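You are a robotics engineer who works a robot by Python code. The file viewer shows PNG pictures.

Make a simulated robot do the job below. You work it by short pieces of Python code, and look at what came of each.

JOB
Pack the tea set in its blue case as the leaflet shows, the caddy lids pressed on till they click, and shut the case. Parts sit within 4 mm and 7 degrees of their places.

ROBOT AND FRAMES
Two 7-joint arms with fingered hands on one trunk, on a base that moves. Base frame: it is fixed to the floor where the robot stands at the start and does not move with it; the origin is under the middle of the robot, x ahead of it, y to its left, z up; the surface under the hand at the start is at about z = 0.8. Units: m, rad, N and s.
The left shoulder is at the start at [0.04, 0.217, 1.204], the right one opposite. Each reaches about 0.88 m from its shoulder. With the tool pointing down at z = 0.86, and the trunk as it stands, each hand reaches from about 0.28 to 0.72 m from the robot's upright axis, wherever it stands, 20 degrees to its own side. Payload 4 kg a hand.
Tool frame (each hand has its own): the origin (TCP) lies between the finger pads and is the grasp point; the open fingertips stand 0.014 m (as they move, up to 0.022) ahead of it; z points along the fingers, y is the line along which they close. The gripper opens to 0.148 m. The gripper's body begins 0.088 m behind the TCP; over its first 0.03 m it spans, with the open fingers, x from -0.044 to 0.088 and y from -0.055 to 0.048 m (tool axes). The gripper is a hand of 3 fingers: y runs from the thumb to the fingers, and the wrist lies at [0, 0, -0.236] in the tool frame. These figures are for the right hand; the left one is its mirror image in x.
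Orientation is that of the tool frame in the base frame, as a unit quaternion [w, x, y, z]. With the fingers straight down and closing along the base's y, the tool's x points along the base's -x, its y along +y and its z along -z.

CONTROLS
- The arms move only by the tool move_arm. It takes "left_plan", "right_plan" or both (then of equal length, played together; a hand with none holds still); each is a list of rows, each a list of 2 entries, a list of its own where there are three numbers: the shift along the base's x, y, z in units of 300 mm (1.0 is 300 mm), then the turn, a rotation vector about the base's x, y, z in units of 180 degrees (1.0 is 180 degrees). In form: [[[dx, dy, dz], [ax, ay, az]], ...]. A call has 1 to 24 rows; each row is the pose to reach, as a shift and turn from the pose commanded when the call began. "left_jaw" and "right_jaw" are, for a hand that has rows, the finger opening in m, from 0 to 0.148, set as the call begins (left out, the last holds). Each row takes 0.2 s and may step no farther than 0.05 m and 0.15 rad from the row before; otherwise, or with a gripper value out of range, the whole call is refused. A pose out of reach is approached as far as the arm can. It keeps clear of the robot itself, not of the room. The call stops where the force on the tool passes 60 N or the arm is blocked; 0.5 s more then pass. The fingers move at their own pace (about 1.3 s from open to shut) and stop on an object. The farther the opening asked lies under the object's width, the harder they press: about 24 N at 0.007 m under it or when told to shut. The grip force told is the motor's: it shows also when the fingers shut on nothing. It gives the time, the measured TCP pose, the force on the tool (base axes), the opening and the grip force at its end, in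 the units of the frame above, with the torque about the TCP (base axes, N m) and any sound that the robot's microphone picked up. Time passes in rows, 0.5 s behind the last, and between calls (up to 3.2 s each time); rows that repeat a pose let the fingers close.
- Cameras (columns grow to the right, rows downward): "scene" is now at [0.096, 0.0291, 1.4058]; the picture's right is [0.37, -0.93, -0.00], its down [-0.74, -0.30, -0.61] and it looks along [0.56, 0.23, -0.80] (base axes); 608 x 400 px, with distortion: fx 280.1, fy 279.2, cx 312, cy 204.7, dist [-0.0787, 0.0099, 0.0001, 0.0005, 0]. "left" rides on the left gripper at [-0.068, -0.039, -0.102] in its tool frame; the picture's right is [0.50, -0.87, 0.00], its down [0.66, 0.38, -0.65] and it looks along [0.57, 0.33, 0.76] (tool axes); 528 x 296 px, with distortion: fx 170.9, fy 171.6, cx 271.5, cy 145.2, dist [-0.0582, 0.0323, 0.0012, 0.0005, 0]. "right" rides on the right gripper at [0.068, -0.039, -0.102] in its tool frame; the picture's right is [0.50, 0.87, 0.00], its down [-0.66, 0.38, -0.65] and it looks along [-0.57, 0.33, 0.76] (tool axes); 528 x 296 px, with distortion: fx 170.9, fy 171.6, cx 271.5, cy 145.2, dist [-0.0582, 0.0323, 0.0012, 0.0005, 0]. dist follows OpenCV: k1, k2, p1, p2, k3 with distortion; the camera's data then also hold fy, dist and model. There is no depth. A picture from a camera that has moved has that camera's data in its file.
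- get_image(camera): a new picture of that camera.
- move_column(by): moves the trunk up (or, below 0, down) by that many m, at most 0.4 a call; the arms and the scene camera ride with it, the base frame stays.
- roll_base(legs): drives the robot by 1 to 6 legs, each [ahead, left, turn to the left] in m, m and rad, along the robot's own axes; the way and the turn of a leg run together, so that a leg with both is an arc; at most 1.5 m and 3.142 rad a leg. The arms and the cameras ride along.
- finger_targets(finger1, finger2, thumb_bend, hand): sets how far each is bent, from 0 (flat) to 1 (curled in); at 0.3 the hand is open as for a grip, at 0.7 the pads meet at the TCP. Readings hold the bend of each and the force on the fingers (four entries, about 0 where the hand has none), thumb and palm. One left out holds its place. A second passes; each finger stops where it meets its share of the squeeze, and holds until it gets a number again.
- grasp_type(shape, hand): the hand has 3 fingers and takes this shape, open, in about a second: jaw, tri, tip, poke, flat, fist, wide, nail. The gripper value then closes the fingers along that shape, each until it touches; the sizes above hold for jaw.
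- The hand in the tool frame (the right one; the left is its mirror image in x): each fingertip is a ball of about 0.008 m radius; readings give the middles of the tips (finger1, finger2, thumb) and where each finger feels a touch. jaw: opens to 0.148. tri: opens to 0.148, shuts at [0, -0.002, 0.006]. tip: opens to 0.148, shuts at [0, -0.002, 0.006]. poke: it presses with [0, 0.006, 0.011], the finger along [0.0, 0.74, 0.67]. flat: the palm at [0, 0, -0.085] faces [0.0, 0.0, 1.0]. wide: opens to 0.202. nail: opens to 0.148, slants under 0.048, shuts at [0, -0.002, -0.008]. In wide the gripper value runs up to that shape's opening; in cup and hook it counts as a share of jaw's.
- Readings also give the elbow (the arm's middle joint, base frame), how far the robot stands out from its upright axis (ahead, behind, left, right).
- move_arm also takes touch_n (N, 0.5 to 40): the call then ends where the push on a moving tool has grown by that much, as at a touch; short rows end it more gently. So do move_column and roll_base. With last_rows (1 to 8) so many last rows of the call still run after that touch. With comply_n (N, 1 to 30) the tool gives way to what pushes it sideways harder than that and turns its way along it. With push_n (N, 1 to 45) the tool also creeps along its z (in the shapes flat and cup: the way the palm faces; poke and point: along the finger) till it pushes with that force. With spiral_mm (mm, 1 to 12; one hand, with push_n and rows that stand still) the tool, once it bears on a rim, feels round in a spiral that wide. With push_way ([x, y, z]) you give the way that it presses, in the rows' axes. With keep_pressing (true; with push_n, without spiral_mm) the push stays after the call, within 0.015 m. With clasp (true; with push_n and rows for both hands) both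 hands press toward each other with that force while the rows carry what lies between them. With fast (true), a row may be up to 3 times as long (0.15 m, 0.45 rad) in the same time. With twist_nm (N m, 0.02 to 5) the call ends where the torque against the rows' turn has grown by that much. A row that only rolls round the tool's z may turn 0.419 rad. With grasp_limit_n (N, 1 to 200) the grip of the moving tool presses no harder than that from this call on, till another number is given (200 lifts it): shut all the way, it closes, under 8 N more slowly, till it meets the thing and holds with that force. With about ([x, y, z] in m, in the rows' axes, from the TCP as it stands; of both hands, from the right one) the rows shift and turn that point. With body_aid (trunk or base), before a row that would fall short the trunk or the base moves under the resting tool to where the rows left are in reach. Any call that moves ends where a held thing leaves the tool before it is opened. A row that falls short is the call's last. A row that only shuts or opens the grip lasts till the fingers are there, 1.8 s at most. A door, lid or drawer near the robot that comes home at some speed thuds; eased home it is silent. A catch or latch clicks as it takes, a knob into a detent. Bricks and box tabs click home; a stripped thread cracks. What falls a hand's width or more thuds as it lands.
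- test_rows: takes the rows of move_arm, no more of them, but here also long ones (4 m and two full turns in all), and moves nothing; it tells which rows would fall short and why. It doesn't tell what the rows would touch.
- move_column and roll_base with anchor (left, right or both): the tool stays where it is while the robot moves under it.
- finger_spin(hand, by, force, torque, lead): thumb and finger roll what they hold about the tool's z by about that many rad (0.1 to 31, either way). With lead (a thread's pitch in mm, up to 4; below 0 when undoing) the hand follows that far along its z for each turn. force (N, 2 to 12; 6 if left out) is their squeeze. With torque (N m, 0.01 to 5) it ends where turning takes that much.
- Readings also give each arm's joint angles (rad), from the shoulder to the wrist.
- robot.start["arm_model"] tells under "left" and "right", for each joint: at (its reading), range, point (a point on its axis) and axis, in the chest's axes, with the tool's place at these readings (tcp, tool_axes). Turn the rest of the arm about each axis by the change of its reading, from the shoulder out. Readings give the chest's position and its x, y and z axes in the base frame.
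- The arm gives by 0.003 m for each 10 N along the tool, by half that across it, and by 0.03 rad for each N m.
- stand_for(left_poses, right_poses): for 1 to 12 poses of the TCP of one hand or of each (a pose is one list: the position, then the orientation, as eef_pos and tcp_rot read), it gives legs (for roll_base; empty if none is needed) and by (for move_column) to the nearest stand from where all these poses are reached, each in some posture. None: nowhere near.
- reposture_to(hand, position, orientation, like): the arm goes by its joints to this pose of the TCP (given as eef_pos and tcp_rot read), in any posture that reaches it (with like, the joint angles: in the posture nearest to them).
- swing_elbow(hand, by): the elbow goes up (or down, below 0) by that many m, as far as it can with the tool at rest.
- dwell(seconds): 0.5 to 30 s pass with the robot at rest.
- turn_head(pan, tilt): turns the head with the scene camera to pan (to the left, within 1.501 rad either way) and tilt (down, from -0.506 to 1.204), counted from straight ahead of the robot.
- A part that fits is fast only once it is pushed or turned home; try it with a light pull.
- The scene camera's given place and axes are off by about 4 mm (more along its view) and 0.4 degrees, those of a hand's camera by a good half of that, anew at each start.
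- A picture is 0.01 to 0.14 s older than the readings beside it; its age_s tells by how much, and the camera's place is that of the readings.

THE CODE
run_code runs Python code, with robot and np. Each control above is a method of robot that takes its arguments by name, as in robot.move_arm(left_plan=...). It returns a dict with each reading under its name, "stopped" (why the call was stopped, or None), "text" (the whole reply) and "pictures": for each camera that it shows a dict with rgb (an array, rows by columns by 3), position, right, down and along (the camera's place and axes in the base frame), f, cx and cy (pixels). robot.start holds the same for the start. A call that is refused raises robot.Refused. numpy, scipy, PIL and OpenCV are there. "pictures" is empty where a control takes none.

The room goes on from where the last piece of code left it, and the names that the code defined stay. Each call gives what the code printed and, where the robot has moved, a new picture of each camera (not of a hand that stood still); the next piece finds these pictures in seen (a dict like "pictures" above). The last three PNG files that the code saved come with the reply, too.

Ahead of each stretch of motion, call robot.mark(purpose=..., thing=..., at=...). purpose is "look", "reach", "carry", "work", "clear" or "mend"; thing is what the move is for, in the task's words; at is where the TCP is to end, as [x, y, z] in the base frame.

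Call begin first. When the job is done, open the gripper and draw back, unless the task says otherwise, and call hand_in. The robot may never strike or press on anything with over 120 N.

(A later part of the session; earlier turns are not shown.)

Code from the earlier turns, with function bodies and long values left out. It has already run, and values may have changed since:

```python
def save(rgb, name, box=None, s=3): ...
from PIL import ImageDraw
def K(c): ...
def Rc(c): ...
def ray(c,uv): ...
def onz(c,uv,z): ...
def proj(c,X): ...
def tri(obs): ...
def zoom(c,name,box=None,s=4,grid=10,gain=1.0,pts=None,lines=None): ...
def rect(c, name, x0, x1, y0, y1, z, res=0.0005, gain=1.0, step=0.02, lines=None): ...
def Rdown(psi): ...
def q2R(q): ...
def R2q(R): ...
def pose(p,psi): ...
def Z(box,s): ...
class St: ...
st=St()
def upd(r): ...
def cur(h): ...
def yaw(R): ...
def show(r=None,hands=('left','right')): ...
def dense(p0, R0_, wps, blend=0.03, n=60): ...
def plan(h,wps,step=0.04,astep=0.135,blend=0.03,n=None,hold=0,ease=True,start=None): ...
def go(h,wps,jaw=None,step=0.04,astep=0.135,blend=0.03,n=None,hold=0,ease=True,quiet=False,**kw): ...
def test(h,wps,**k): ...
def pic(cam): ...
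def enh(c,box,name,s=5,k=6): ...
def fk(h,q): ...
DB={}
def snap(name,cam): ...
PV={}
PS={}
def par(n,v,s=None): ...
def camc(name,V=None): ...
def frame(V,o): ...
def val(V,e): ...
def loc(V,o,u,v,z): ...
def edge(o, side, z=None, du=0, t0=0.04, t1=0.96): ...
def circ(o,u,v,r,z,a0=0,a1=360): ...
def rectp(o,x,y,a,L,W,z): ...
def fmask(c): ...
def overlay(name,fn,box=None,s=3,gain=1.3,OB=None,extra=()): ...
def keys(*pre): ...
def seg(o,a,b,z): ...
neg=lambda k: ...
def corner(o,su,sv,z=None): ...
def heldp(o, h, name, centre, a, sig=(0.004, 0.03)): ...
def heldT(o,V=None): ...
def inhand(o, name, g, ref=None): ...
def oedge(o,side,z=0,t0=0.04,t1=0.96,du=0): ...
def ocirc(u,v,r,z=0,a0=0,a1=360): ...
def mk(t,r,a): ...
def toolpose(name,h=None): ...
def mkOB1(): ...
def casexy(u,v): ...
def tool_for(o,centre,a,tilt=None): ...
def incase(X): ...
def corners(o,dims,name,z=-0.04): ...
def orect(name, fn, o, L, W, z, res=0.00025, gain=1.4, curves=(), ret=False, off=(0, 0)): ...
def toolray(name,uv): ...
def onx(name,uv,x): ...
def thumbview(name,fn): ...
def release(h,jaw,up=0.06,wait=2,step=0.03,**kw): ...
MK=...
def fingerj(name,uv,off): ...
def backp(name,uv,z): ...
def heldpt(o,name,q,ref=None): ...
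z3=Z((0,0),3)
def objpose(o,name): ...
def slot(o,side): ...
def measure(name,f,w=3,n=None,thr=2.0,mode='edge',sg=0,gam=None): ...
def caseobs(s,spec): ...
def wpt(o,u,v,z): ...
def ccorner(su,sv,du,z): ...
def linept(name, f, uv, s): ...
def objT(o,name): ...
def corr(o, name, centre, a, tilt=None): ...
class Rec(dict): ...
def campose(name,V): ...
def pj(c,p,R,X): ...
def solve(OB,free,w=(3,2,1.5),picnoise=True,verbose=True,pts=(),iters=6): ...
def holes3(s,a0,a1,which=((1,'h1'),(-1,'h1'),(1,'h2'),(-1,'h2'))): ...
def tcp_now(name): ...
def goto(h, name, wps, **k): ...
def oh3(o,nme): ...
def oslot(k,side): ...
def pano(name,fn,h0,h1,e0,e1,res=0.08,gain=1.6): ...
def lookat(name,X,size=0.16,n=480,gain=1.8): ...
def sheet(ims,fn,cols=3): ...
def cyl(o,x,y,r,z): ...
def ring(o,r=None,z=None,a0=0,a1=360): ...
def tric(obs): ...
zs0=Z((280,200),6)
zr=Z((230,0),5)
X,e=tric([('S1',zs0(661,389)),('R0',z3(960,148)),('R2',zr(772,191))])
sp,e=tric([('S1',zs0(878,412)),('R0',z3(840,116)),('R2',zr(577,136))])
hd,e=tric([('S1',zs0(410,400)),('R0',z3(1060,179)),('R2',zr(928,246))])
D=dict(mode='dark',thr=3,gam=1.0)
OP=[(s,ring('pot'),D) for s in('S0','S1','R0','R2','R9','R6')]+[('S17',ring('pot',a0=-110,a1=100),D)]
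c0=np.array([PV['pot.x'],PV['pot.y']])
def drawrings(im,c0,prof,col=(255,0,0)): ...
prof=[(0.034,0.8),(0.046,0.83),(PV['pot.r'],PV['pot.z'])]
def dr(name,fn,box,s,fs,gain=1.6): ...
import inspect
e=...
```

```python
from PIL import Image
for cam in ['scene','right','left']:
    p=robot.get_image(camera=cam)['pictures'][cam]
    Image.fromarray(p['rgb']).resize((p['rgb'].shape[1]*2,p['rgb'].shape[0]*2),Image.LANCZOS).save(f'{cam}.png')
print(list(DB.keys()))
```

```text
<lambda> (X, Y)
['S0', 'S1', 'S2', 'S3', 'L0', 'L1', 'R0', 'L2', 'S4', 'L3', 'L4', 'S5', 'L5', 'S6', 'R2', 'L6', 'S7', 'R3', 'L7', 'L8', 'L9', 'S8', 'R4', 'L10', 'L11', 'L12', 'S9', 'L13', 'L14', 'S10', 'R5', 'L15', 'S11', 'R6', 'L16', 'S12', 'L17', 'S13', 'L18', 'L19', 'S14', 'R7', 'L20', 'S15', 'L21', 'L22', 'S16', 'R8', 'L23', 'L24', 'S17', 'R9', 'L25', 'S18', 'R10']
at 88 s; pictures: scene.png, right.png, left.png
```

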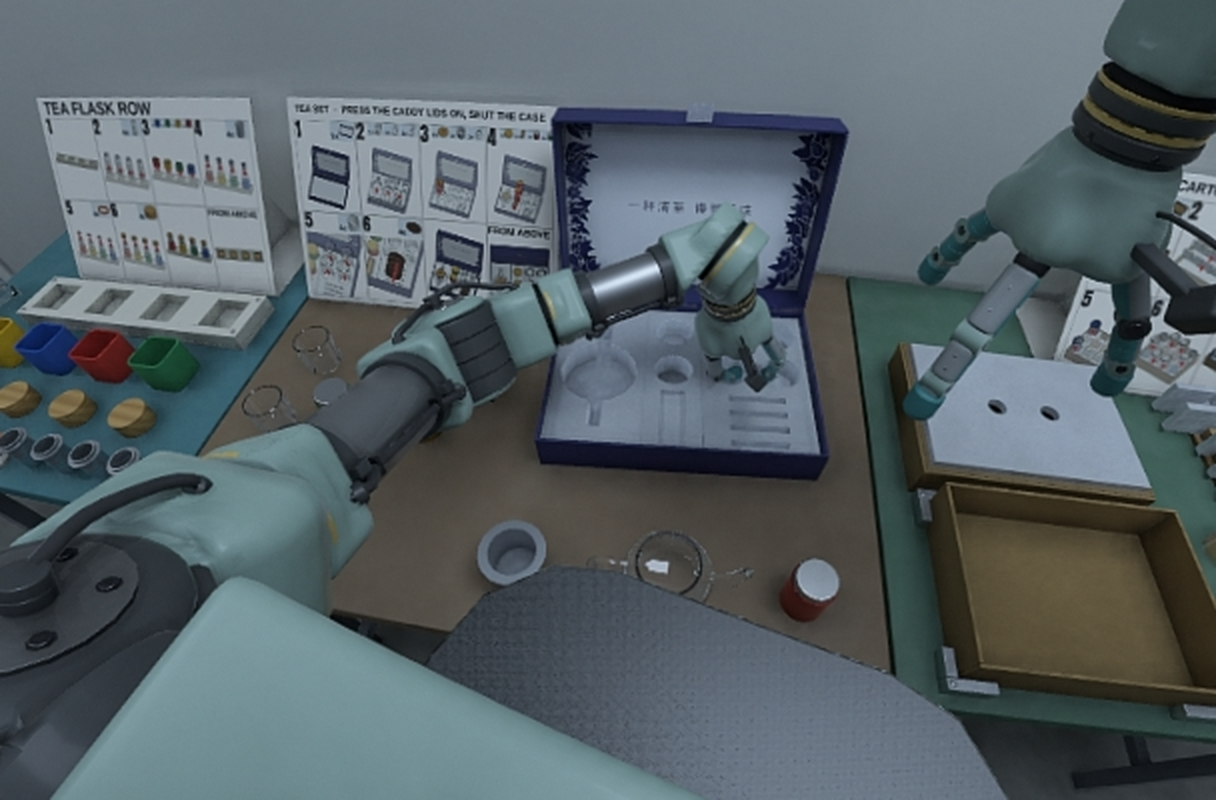

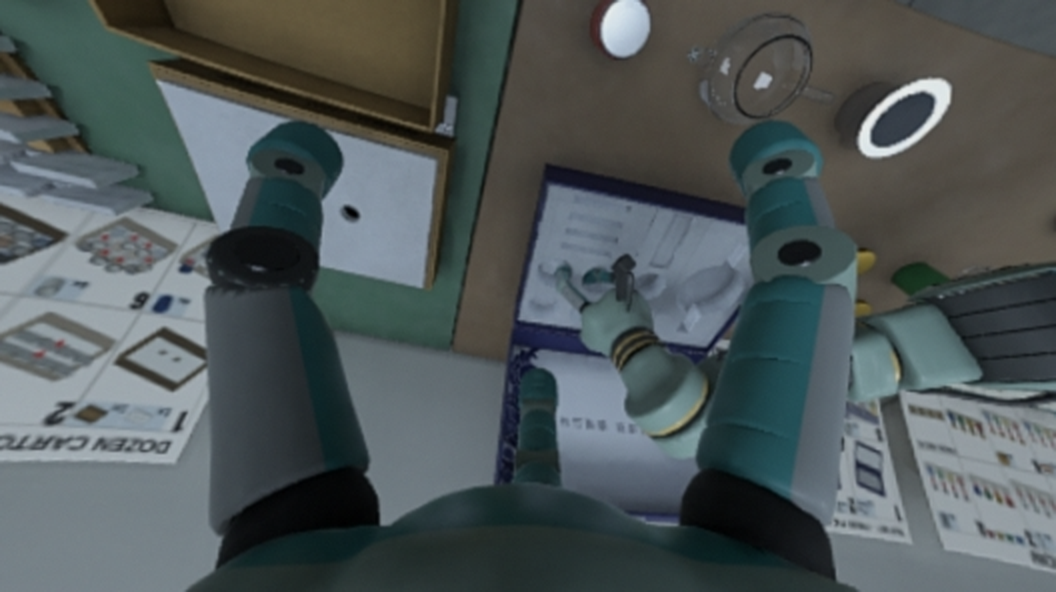

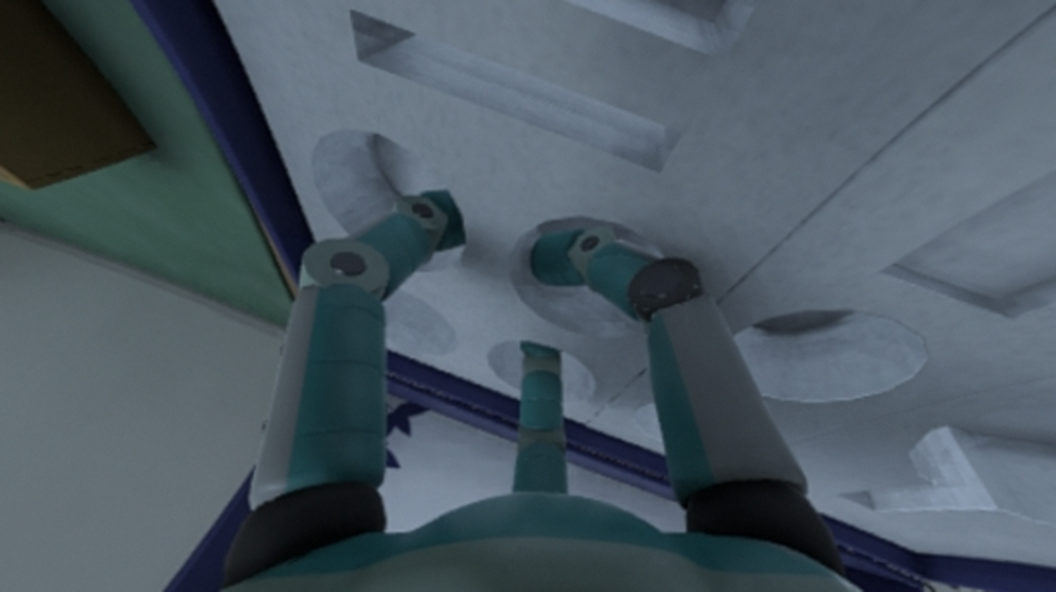

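```python
p,R=cur('left'); print(p,yaw(R))
```

```text
[ 0.7016 -0.0192  0.8322] -27.071606025884183
at 88 s; pictures: none, as the robot has not moved
```

```python
robot.mark(purpose='clear',thing='foam insert',at=[0.70,-0.02,0.88])
upd(robot.finger_targets(finger1=0.53,finger2=0.53,hand='left')); show(hands=('left',))
p,R=cur('left')
wps=[(p+[-0.002,0.001,0.05],None),([0.62,-0.015,0.95],Rdown(300)),([0.53,-0.015,0.965],Rdown(250))]
r=test('left',wps,blend=0.02)
if 'every row' in r['text']:
    go('left',wps,blend=0.02)
```

```text
t 89.5 stopped: None base [0.0747, -0.0877, -0.002] chest [0.0819, -0.0939, 1.2039]
  left [0.6996, -0.0161, 0.8309] yaw -27.1 z [ 0.246 -0.161 -0.956] F [-1.0, 0.5, -0.6] M [0.0, 0.03, 0.02] gap 0.0223 gf 1.0 bend [0.54, 0.54, 0.81] ff [0.2, 0.1, 0.0, 0.0, 1.7, 0.0]
    tips [[-0.0317, 0.0186, 0.0092], [0.0332, 0.0181, 0.0088], [-0.0005, 0.0007, 0.0004]] q [1.037, 0.311, -1.075, 1.312, -2.744, 1.702, 2.979]
   ['left_mean force: [0.66, -0.25, 1.13]', 'left_touch: [-, -, [0.0014, 0.0079, 0.0029]]', 'right_mean force: [-0.1, -0.11, -0.27]']
14 rows: every row is in reach
left fingertips at the last pose, as now bent (base frame): [[0.494, -0.022, 0.956], [0.555, -0.045, 0.956], [0.53, -0.017, 0.964]]
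t 92.7 stopped: None base [0.0747, -0.0877, -0.002] chest [0.0819, -0.0939, 1.2039]
  left [0.53, -0.0164, 0.9663] yaw -109.7 z [ 0.003 -0.005 -1.   ] F [0.0, 1.0, 0.3] M [0.0, -0.04, -0.02] gap 0.0231 gf 0.0 bend [0.53, 0.53, 0.81] ff [0.0, 0.0, 0.0, 0.0, 0.1, 0.0]
    tips [[-0.0338, 0.0194, 0.0059], [0.0338, 0.0199, 0.0053], [0.0008, 0.003, 0.0003]] q [1.471, 0.452, -1.443, 1.895, -2.33, 2.059, 1.969]
   ["left joints allow a turn about the tool's z of: [5.236, -1.396]"]
at 93 s; pictures: scene, left
```

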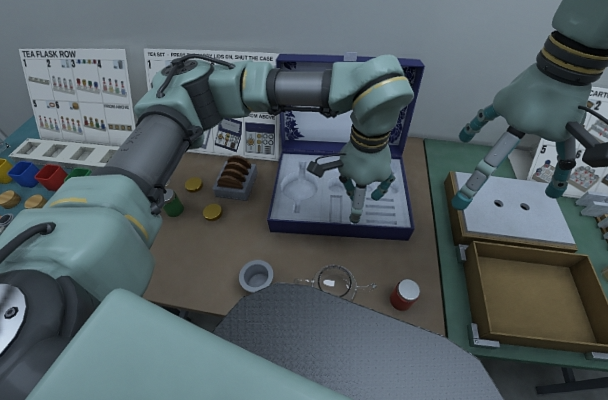

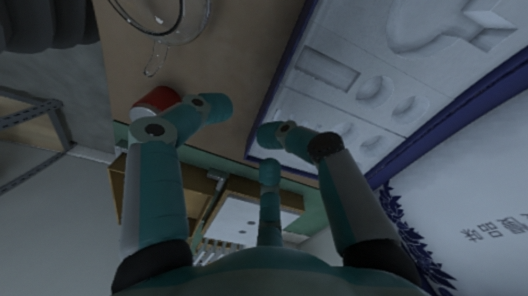

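```python
snap('L26','left');DB['L26']['open']=False;DB['L26']['masks']=[MK['r10'],MK['r30'],MK['r40']];snap('S19','scene');snap('R11','right')
robot.mark(purpose='reach',thing='teapot',at=[0.3882,-0.0231,0.848])
wps=[([0.42,-0.021,0.955],Rdown(165)),([0.3882,-0.0231,0.915],Rdown(136.1))]
r=test('left',wps+[([0.3882,-0.0231,0.848],None)])
if 'every row' in r['text']:
    go('left',wps,jaw=0.124)
    snap('L27','left');snap('S20','scene');snap('R12','right')
```

```text
18 rows: every row is in reach
left fingertips at the last pose, as now bent (base frame): [[0.398, 0.015, 0.841], [0.35, -0.034, 0.841], [0.386, -0.021, 0.847]]
t 96.6 stopped: None base [0.0747, -0.0877, -0.002] chest [0.0816, -0.094, 1.2039]
  left [0.3889, -0.0228, 0.9143] yaw 135.9 z [ 0.002  0.005 -1.   ] F [0.5, -0.3, -0.2] M [0.01, 0.01, 0.01] gap 0.1228 gf 0.0 bend [0.37, 0.37, 0.37] ff [0.0, 0.1, 0.1, 0.0, 0.0, 0.0]
    tips [[-0.06, 0.0336, 0.0065], [0.0605, 0.0342, 0.006], [0.0003, -0.0701, 0.0053]] q [1.559, 0.407, -1.777, 2.372, -2.267, 1.731, 0.677]
   ["left joints allow a turn about the tool's z of: [4.189, -2.967]"]
at 97 s; pictures: scene, left
```

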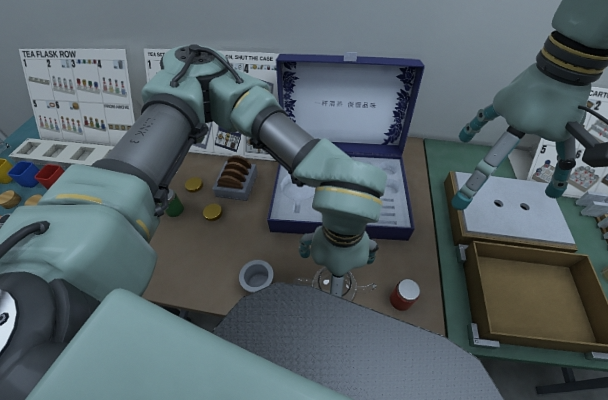

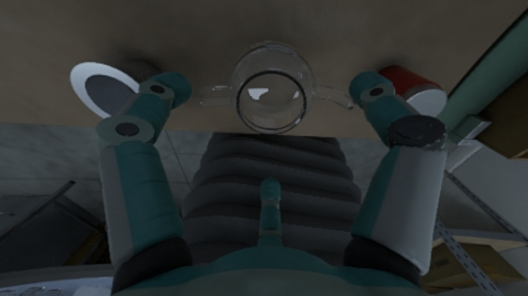

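```python
def circle3(x,y,r,z,n=60):
    a=np.linspace(0,2*np.pi,n);return np.c_[x+r*np.cos(a),y+r*np.sin(a),np.full(n,z)]
ex=[circle3(PV['pot.x'],PV['pot.y'],PV['pot.r'],PV['pot.z']),circle3(PV['pot.x'],PV['pot.y'],0.0475,0.830),circle3(PV['pot.x'],PV['pot.y'],0.034,0.799)]
overlay('L27','a.png',box=(180,20,370,150),s=7,gain=2.0,OB=[],extra=ex)
zoom(DB['L27'],'b.png',(180,20,370,150),7,10,2.2)
```

```text
at 97 s; pictures: a.png, b.png
```

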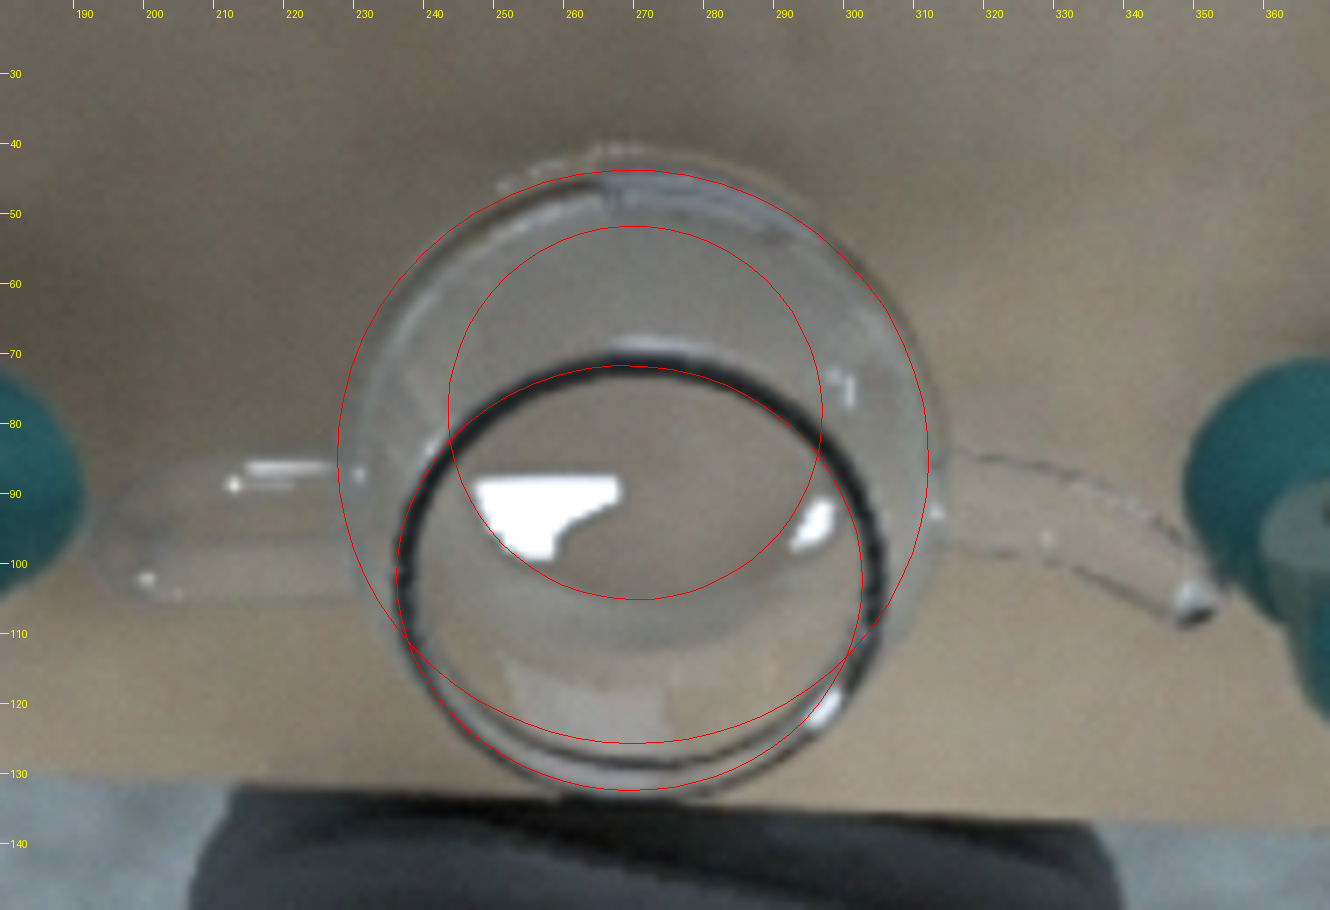

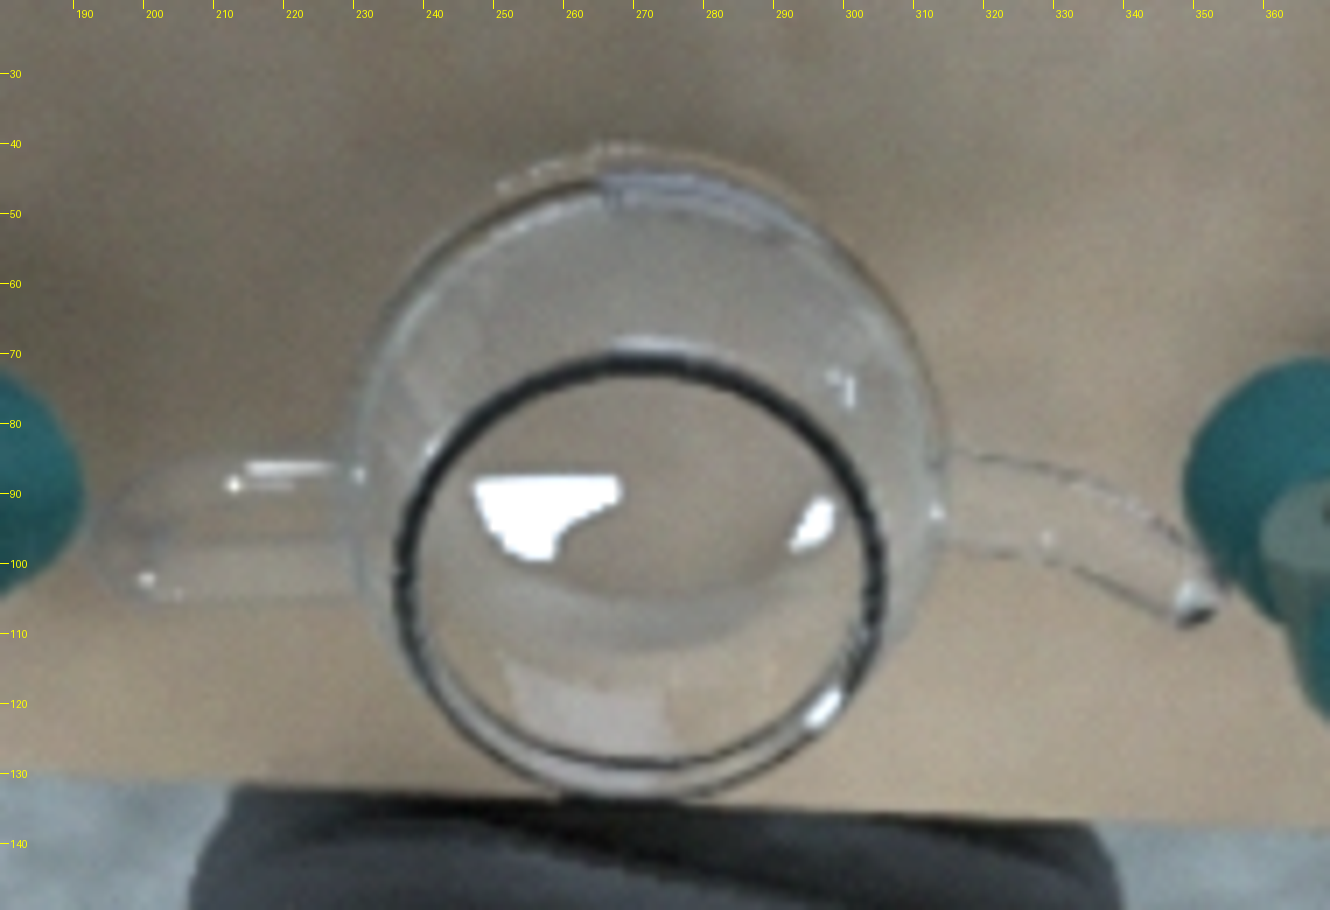

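```python
go('left',[([0.3886,-0.0241,0.8478],Rdown(136.1))],step=0.025)
go('left',[(None,None)],jaw=0,n=1,grasp_limit_n=12)
snap('L28','left');snap('S21','scene');snap('R13','right')
zoom(DB['L28'],'b.png',(150,0,400,240),4,10,2.2)
```

```text
t 97.9 stopped: None base [0.0747, -0.0877, -0.002] chest [0.0816, -0.094, 1.2039]
  left [0.3877, -0.0244, 0.8484] yaw 135.8 z [ 0.003 -0.001 -1.   ] F [-0.2, 0.0, 1.3] M [0.01, -0.01, 0.0] gap 0.1228 gf 0.1 bend [0.37, 0.37, 0.37] ff [0.1, 0.0, 0.1, 0.0, 0.0, 0.0]
    tips [[-0.06, 0.0336, 0.0065], [0.0605, 0.0342, 0.006], [0.0003, -0.0701, 0.0053]] q [1.428, 0.398, -1.89, 2.302, -2.433, 1.662, 0.689]
   ["left joints allow a turn about the tool's z of: [4.363, -2.793]"]
t 100.4 stopped: None base [0.0747, -0.0877, -0.002] chest [0.0815, -0.0939, 1.2039]
  left [0.3883, -0.0234, 0.8481] yaw 135.8 z [ 0.003 -0.001 -1.   ] F [-0.8, -0.3, 0.7] M [0.03, -0.01, 0.05] gap 0.0859 gf 11.9 bend [0.47, 0.47, 0.47] ff [9.5, 9.5, 0.1, 0.1, 9.2, 0.0]
    tips [[-0.0435, 0.0252, 0.006], [0.0434, 0.0256, 0.0059], [-0.0001, -0.0513, 0.0058]] q [1.428, 0.4, -1.89, 2.304, -2.435, 1.663, 0.689]
   ['left_mean force: [0.04, 0.0, 0.24]', 'left_touch: [[-0.04, 0.0227, 0.0073], [0.0406, 0.0234, 0.0075], [-0.0004, -0.0457, 0.0073]]', 'right_mean force: [-0.19, -0.02, -0.02]', "left joints allow a turn about the tool's z of: [4.363, -2.793]"]
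at 100 s; pictures: scene, left, b.png
```

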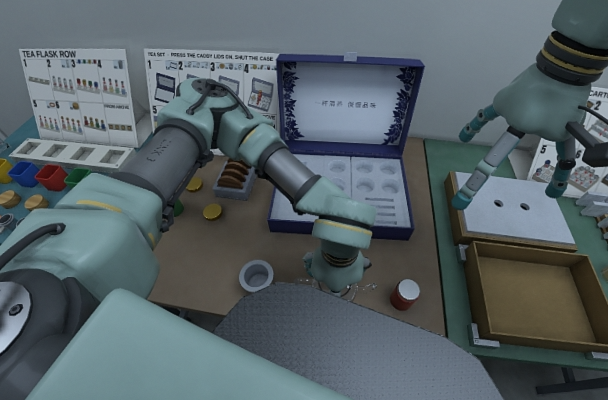

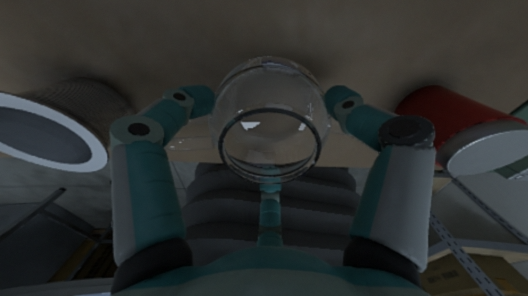

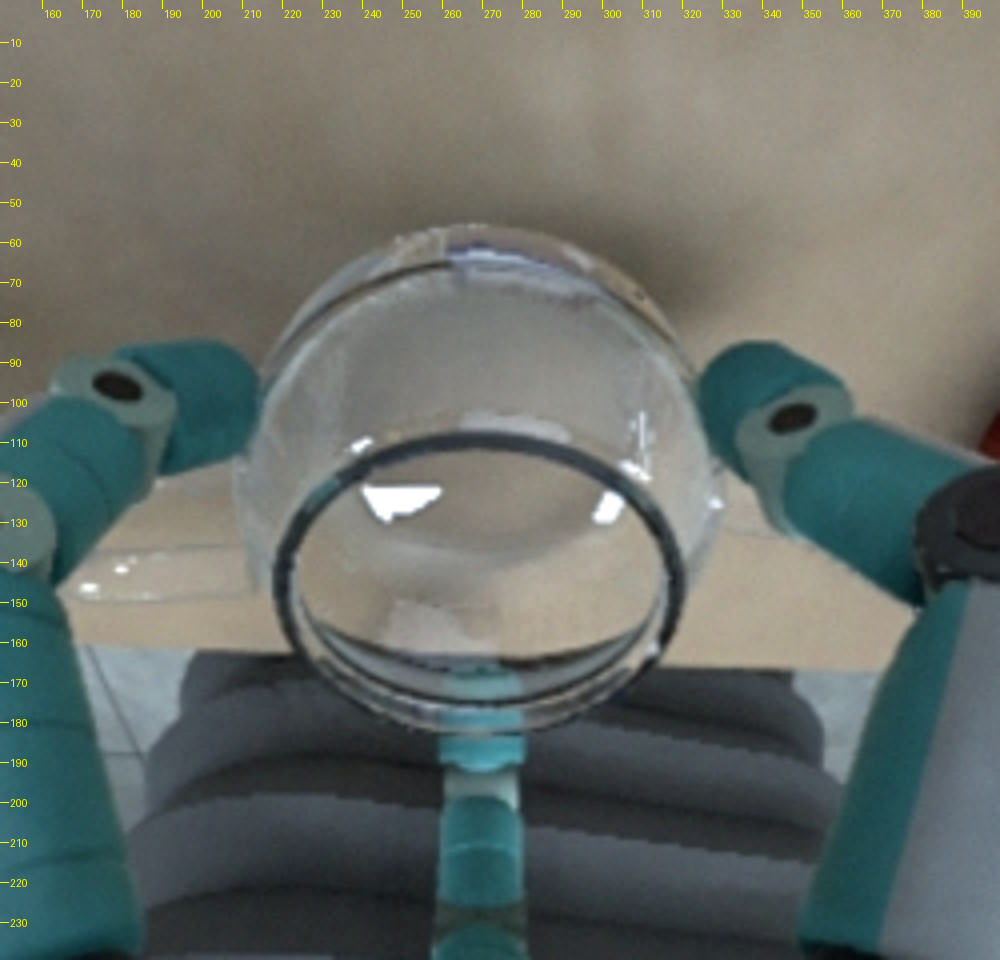

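```python
robot.mark(purpose='carry',thing='teapot',at=[0.6155,0.1532,0.865])
p,R=cur('left')
wps=[(p+[0,0,0.06],None),([0.47,0.05,0.955],Rdown(175)),([0.6155,0.1532,0.945],Rdown(227.3)),([0.6155,0.1532,0.908],None)]
r=test('left',wps,step=0.035,blend=0.025)
if 'every row' in r['text']:
    go('left',wps,step=0.035,blend=0.025)
    snap('L29','left');snap('S22','scene');snap('R14','right')
    zoom(DB['L29'],'b.png',(130,0,420,220),4,10,1.8)
```

```text
16 rows: every row is in reach
left fingertips at the last pose, as now bent (base frame): [[0.565, 0.163, 0.901], [0.631, 0.104, 0.901], [0.649, 0.19, 0.901]]
t 104.5 stopped: None base [0.0747, -0.0877, -0.002] chest [0.0829, -0.0932, 1.204]
  left [0.6153, 0.1528, 0.9077] yaw -132.3 z [ 0.002 -0.005 -1.   ] F [0.4, 0.0, -1.7] M [0.0, 0.0, 0.04] gap 0.0865 gf 12.4 bend [0.47, 0.47, 0.47] ff [9.5, 9.2, 0.1, 0.0, 9.5, 0.0]
    tips [[-0.0452, 0.0253, 0.0065], [0.0434, 0.0256, 0.0059], [0.0003, -0.0512, 0.0061]] q [1.466, 0.733, -1.597, 1.593, -2.203, 1.768, 1.15]
   ['left_touch: [[-0.0417, 0.0215, 0.0069], [0.0391, 0.0234, 0.0071], [-0.0002, -0.0475, 0.0065]]', "left joints allow a turn about the tool's z of: [4.189, -2.269]"]
at 105 s; pictures: scene, left, b.png
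```

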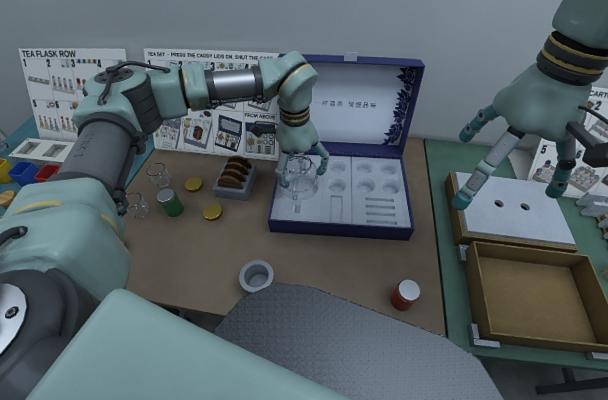

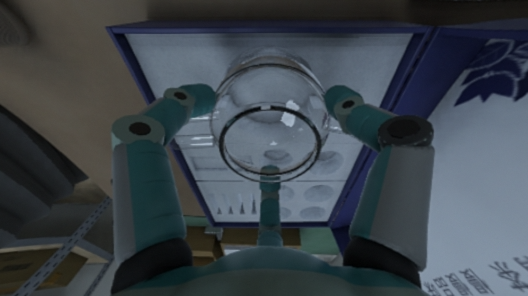

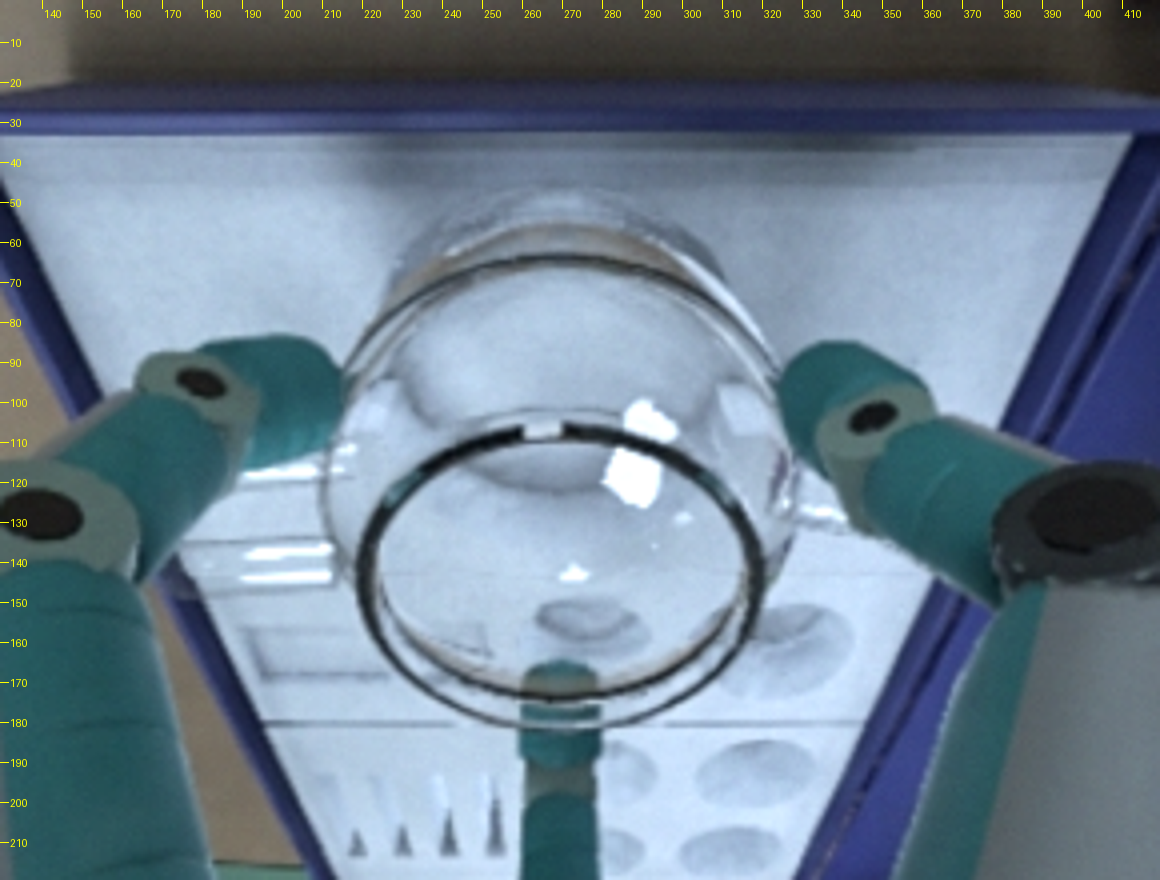

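```python
print(MK.keys())
zoom(DB['S22'],'a.png',(255,140,425,250),8,10,1.6)
zoom(DB['R14'],'b.png',(240,60,420,200),7,10,1.6)
```

```text
dict_keys(['r30', 'r10', 'r40', 'h3'])
at 105 s; pictures: a.png, b.png
```

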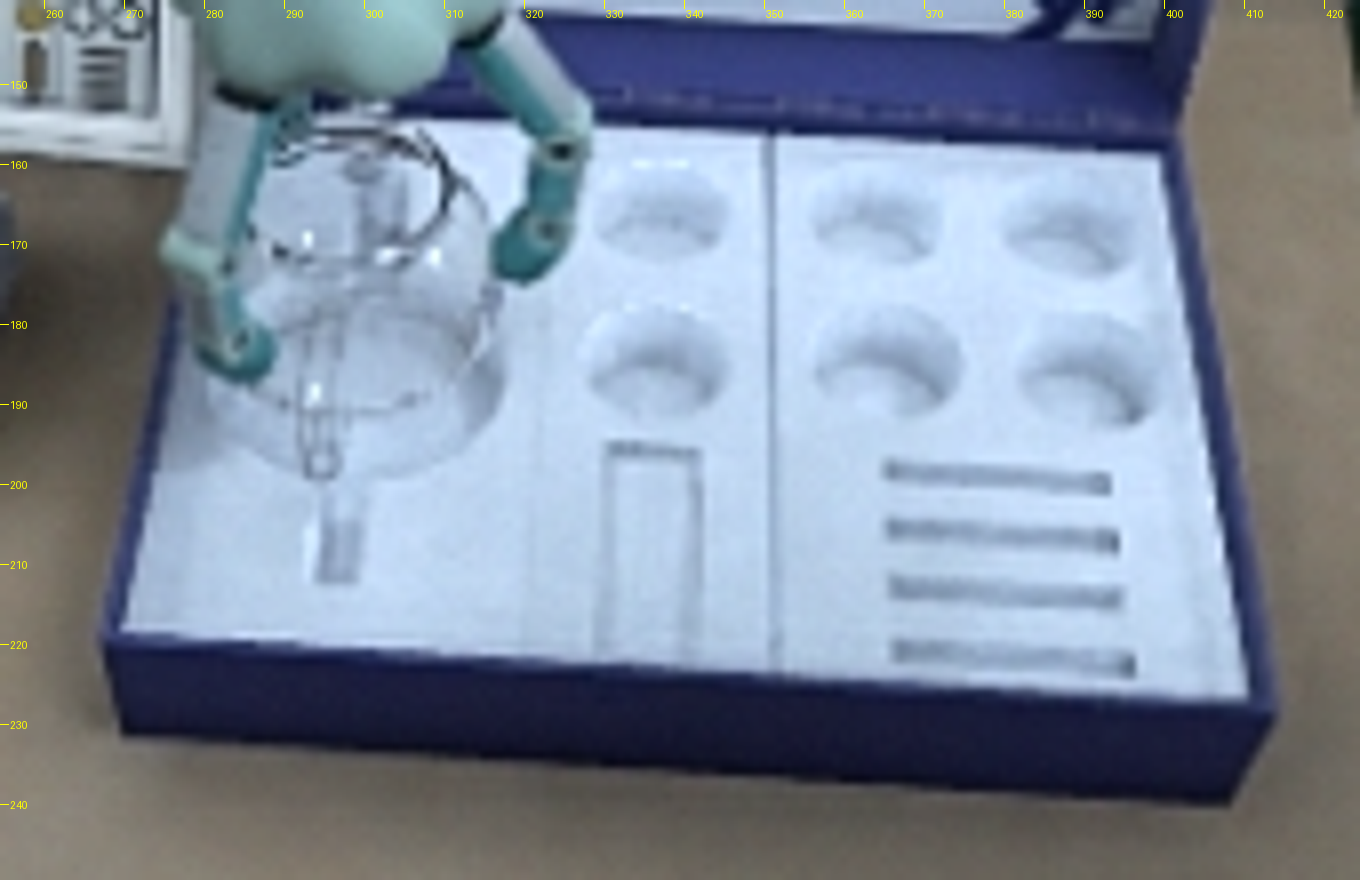

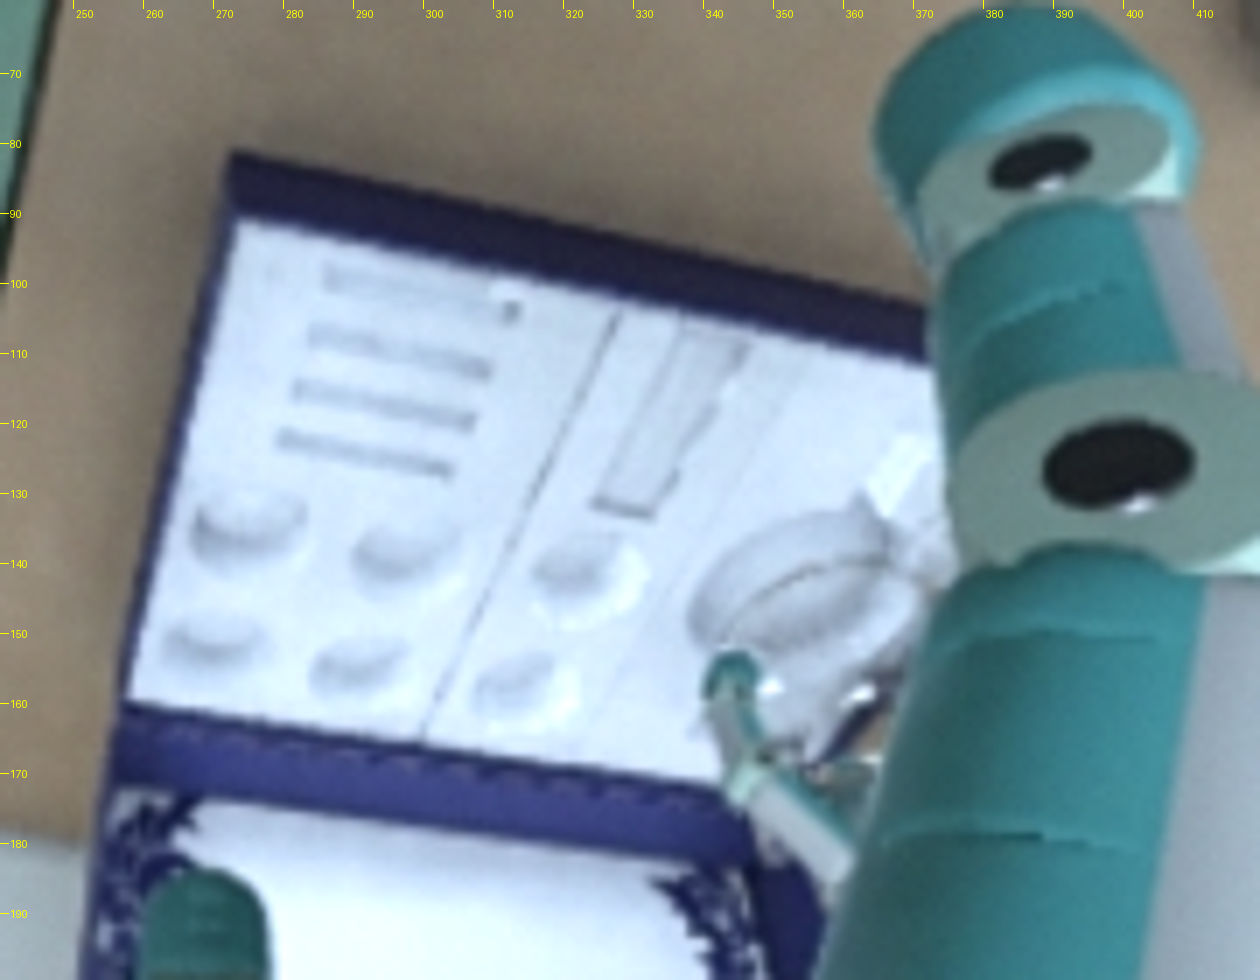

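```python
for n_ in ('L27','L28','L29'):
    DB[n_]['open']=False;DB[n_]['masks']=[MK['r40']]
old={k:PV[k] for k in('case.x','case.y','case.a')}
for k in old: PS[k]=(PV[k],0.003 if k!='case.a' else 0.02)
OB=caseobs('S22',[('i','u-',.05,.95),('b','u-',.05,.95),('i','v-',.05,.9),('o','v-',.05,.9),('o','v+',.05,.35)])+caseobs('R14',[('i','u-',.05,.7),('b','u-',.05,.7),('i','v-',.05,.9),('o','v-',.05,.9)])+caseobs('L29',[('i','v+',.05,.95),('i','u-',.05,.45),('i','u-',.8,.97),('o','u-',.8,.97),('i','v-',.3,.45),('i','v-',.6,.9)])
OB+=[('L29',edge('case','u+',z='j2.z',du='case.t',t0=.8,t1=.97)),('L29',edge('case','u+',z='j2.z',du='case.t',t0=.05,t1=.4))]
solve(OB,['case.x','case.y','case.a'])
print(old)
pk=loc(PV,'j2',0,0,0.845)[0]
ex=[circle3(pk[0],pk[1],0.0495,0.845),circle3(pk[0],pk[1],0.0495,0.816)]
overlay('L29','a.png',box=(90,0,450,240),s=4,gain=1.5,extra=ex)
overlay('S22','b.png',(255,140,425,250),8,1.5,extra=ex)
```

```text
median |res| px: {'L29': 0.32, 'R14': 0.18, 'S22': 0.2} lost [] pts []
case.x=649.9(0.5)  case.y=50.4(0.5)  case.a=17.76(0.06)
{'case.x': 0.6499348323631572, 'case.y': 0.04963881387099379, 'case.a': 0.30548977279188266}
at 105 s; pictures: a.png, b.png
```

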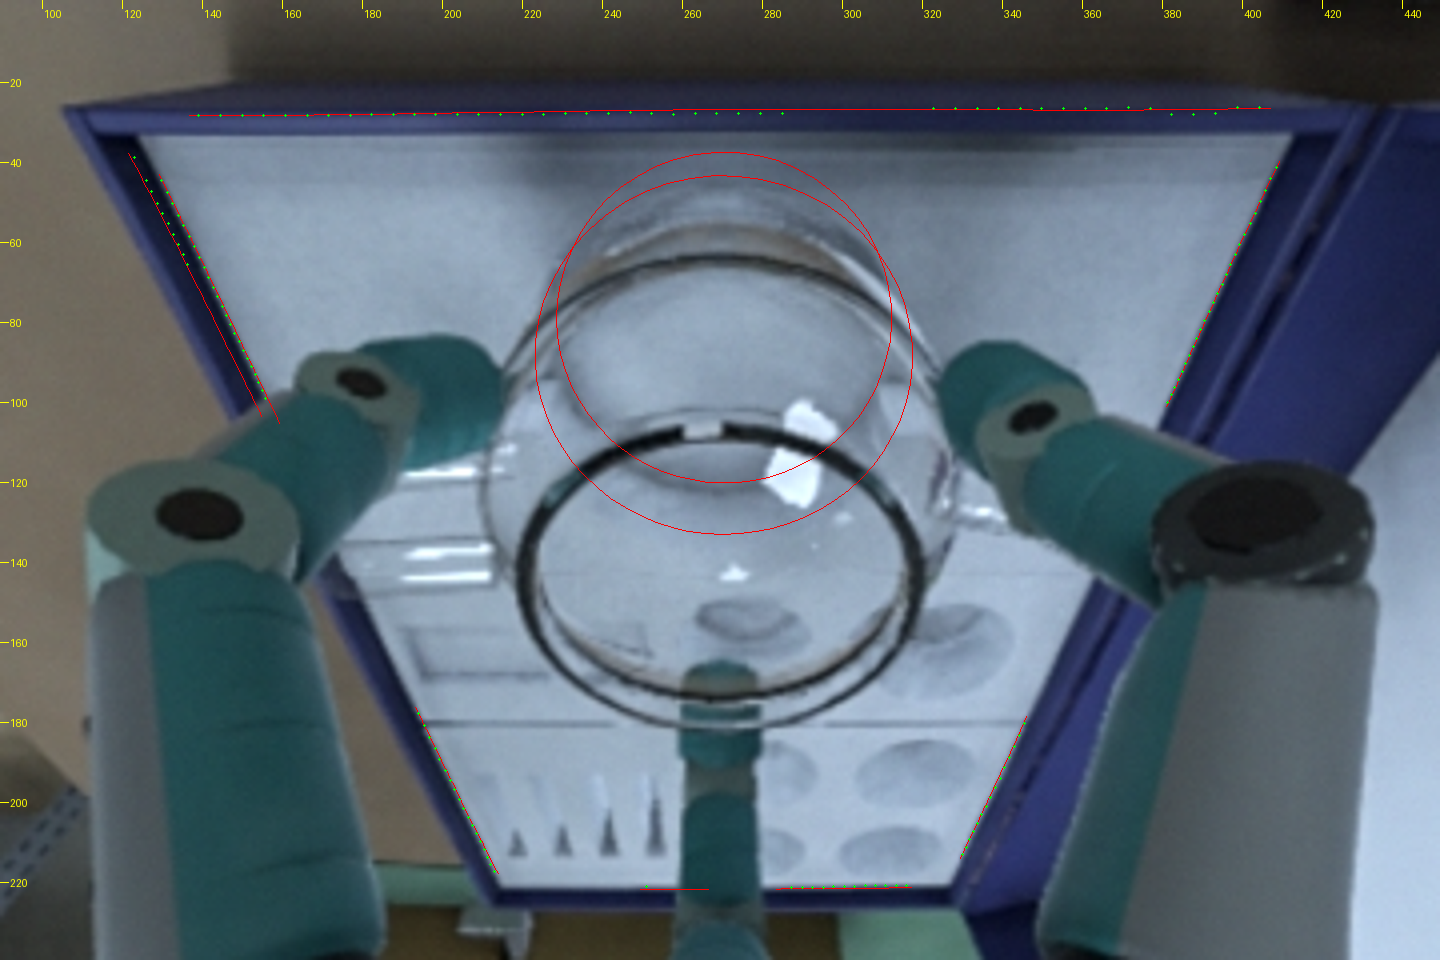

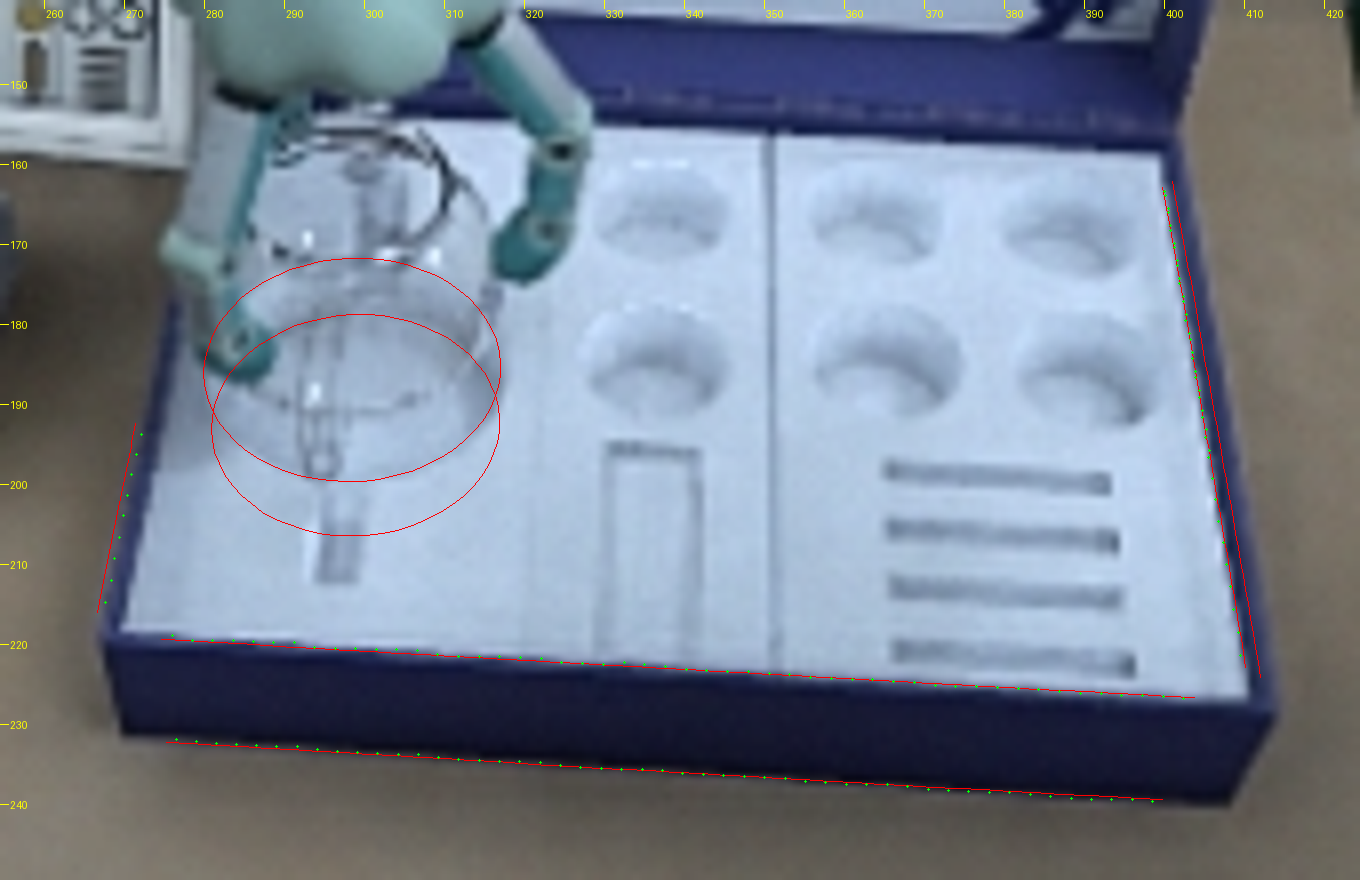

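```python
PS['case.W']=(0.346,0.004);PV['case.W']=0.3455;PV['case.x']+=0.0006;PV['case.y']-=0.002
cyl('pk',0.616,0.1512,0.0495,0.8448);PS['pk.r']=(0.0495,0.001);PS['pk.z']=(0.8448,0.0005)
cyl('rim',0.6153,0.1535,0.0335,0.9245);PS['rim.r']=(0.0335,0.001)
OB=caseobs('S22',[('i','u-',.05,.95),('b','u-',.05,.95),('i','v-',.05,.9),('o','v+',.05,.35)])+caseobs('R14',[('i','u-',.05,.7),('b','u-',.05,.7),('i','v-',.05,.9)])+caseobs('L29',[('i','v+',.05,.95),('o','v+',.05,.95),('i','u-',.05,.45),('i','u-',.8,.97),('i','v-',.3,.45),('i','v-',.6,.9)])
OB+=[('L29',edge('case','u+',z='j2.z',du='case.t',t0=.8,t1=.97)),('L29',edge('case','u+',z='j2.z',du='case.t',t0=.05,t1=.4))]
OB+=[('L29',ring('pk',a0=55,a1=160),dict(thr=1.0)),('S22',ring('pk',a0=215,a1=290),dict(thr=1.0)),('S22',ring('pk',a0=130,a1=180),dict(thr=1.0)),('R14',ring('pk',a0=215,a1=300),dict(thr=1.0))]
OB+=[('L29',ring('rim',a0=0,a1=360),dict(mode='dark'))]
solve(OB,['case.x','case.y','case.a','case.W','pk.x','pk.y','pk.r','pk.z','rim.x','rim.y','rim.z','rim.r'],w=(2.5,2,1.5))
overlay('L29','a.png',box=(170,10,370,200),s=6,gain=1.5)
overlay('S22','b.png',(255,140,425,250),8,1.5)
print(tcp_now('L29'))
```

```text
median |res| px: {'L29': 0.19, 'R14': 0.11, 'S22': 0.19} lost [] pts []
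case.x=649.8(0.5)  case.y=48.3(0.5)  case.a=17.73(0.06)  case.W=340.8(0.3)  pk.x=612.8(0.6)  pk.y=150.7(0.5)  pk.r=47.4(0.2)  pk.z=845.0(0.4)  rim.x=615.6(0.8)  rim.y=149.8(2.2)  rim.z=921.6(2.6)  rim.r=33.3(0.9)
[0.614  0.1512 0.9126]
at 105 s; pictures: a.png, b.png
```

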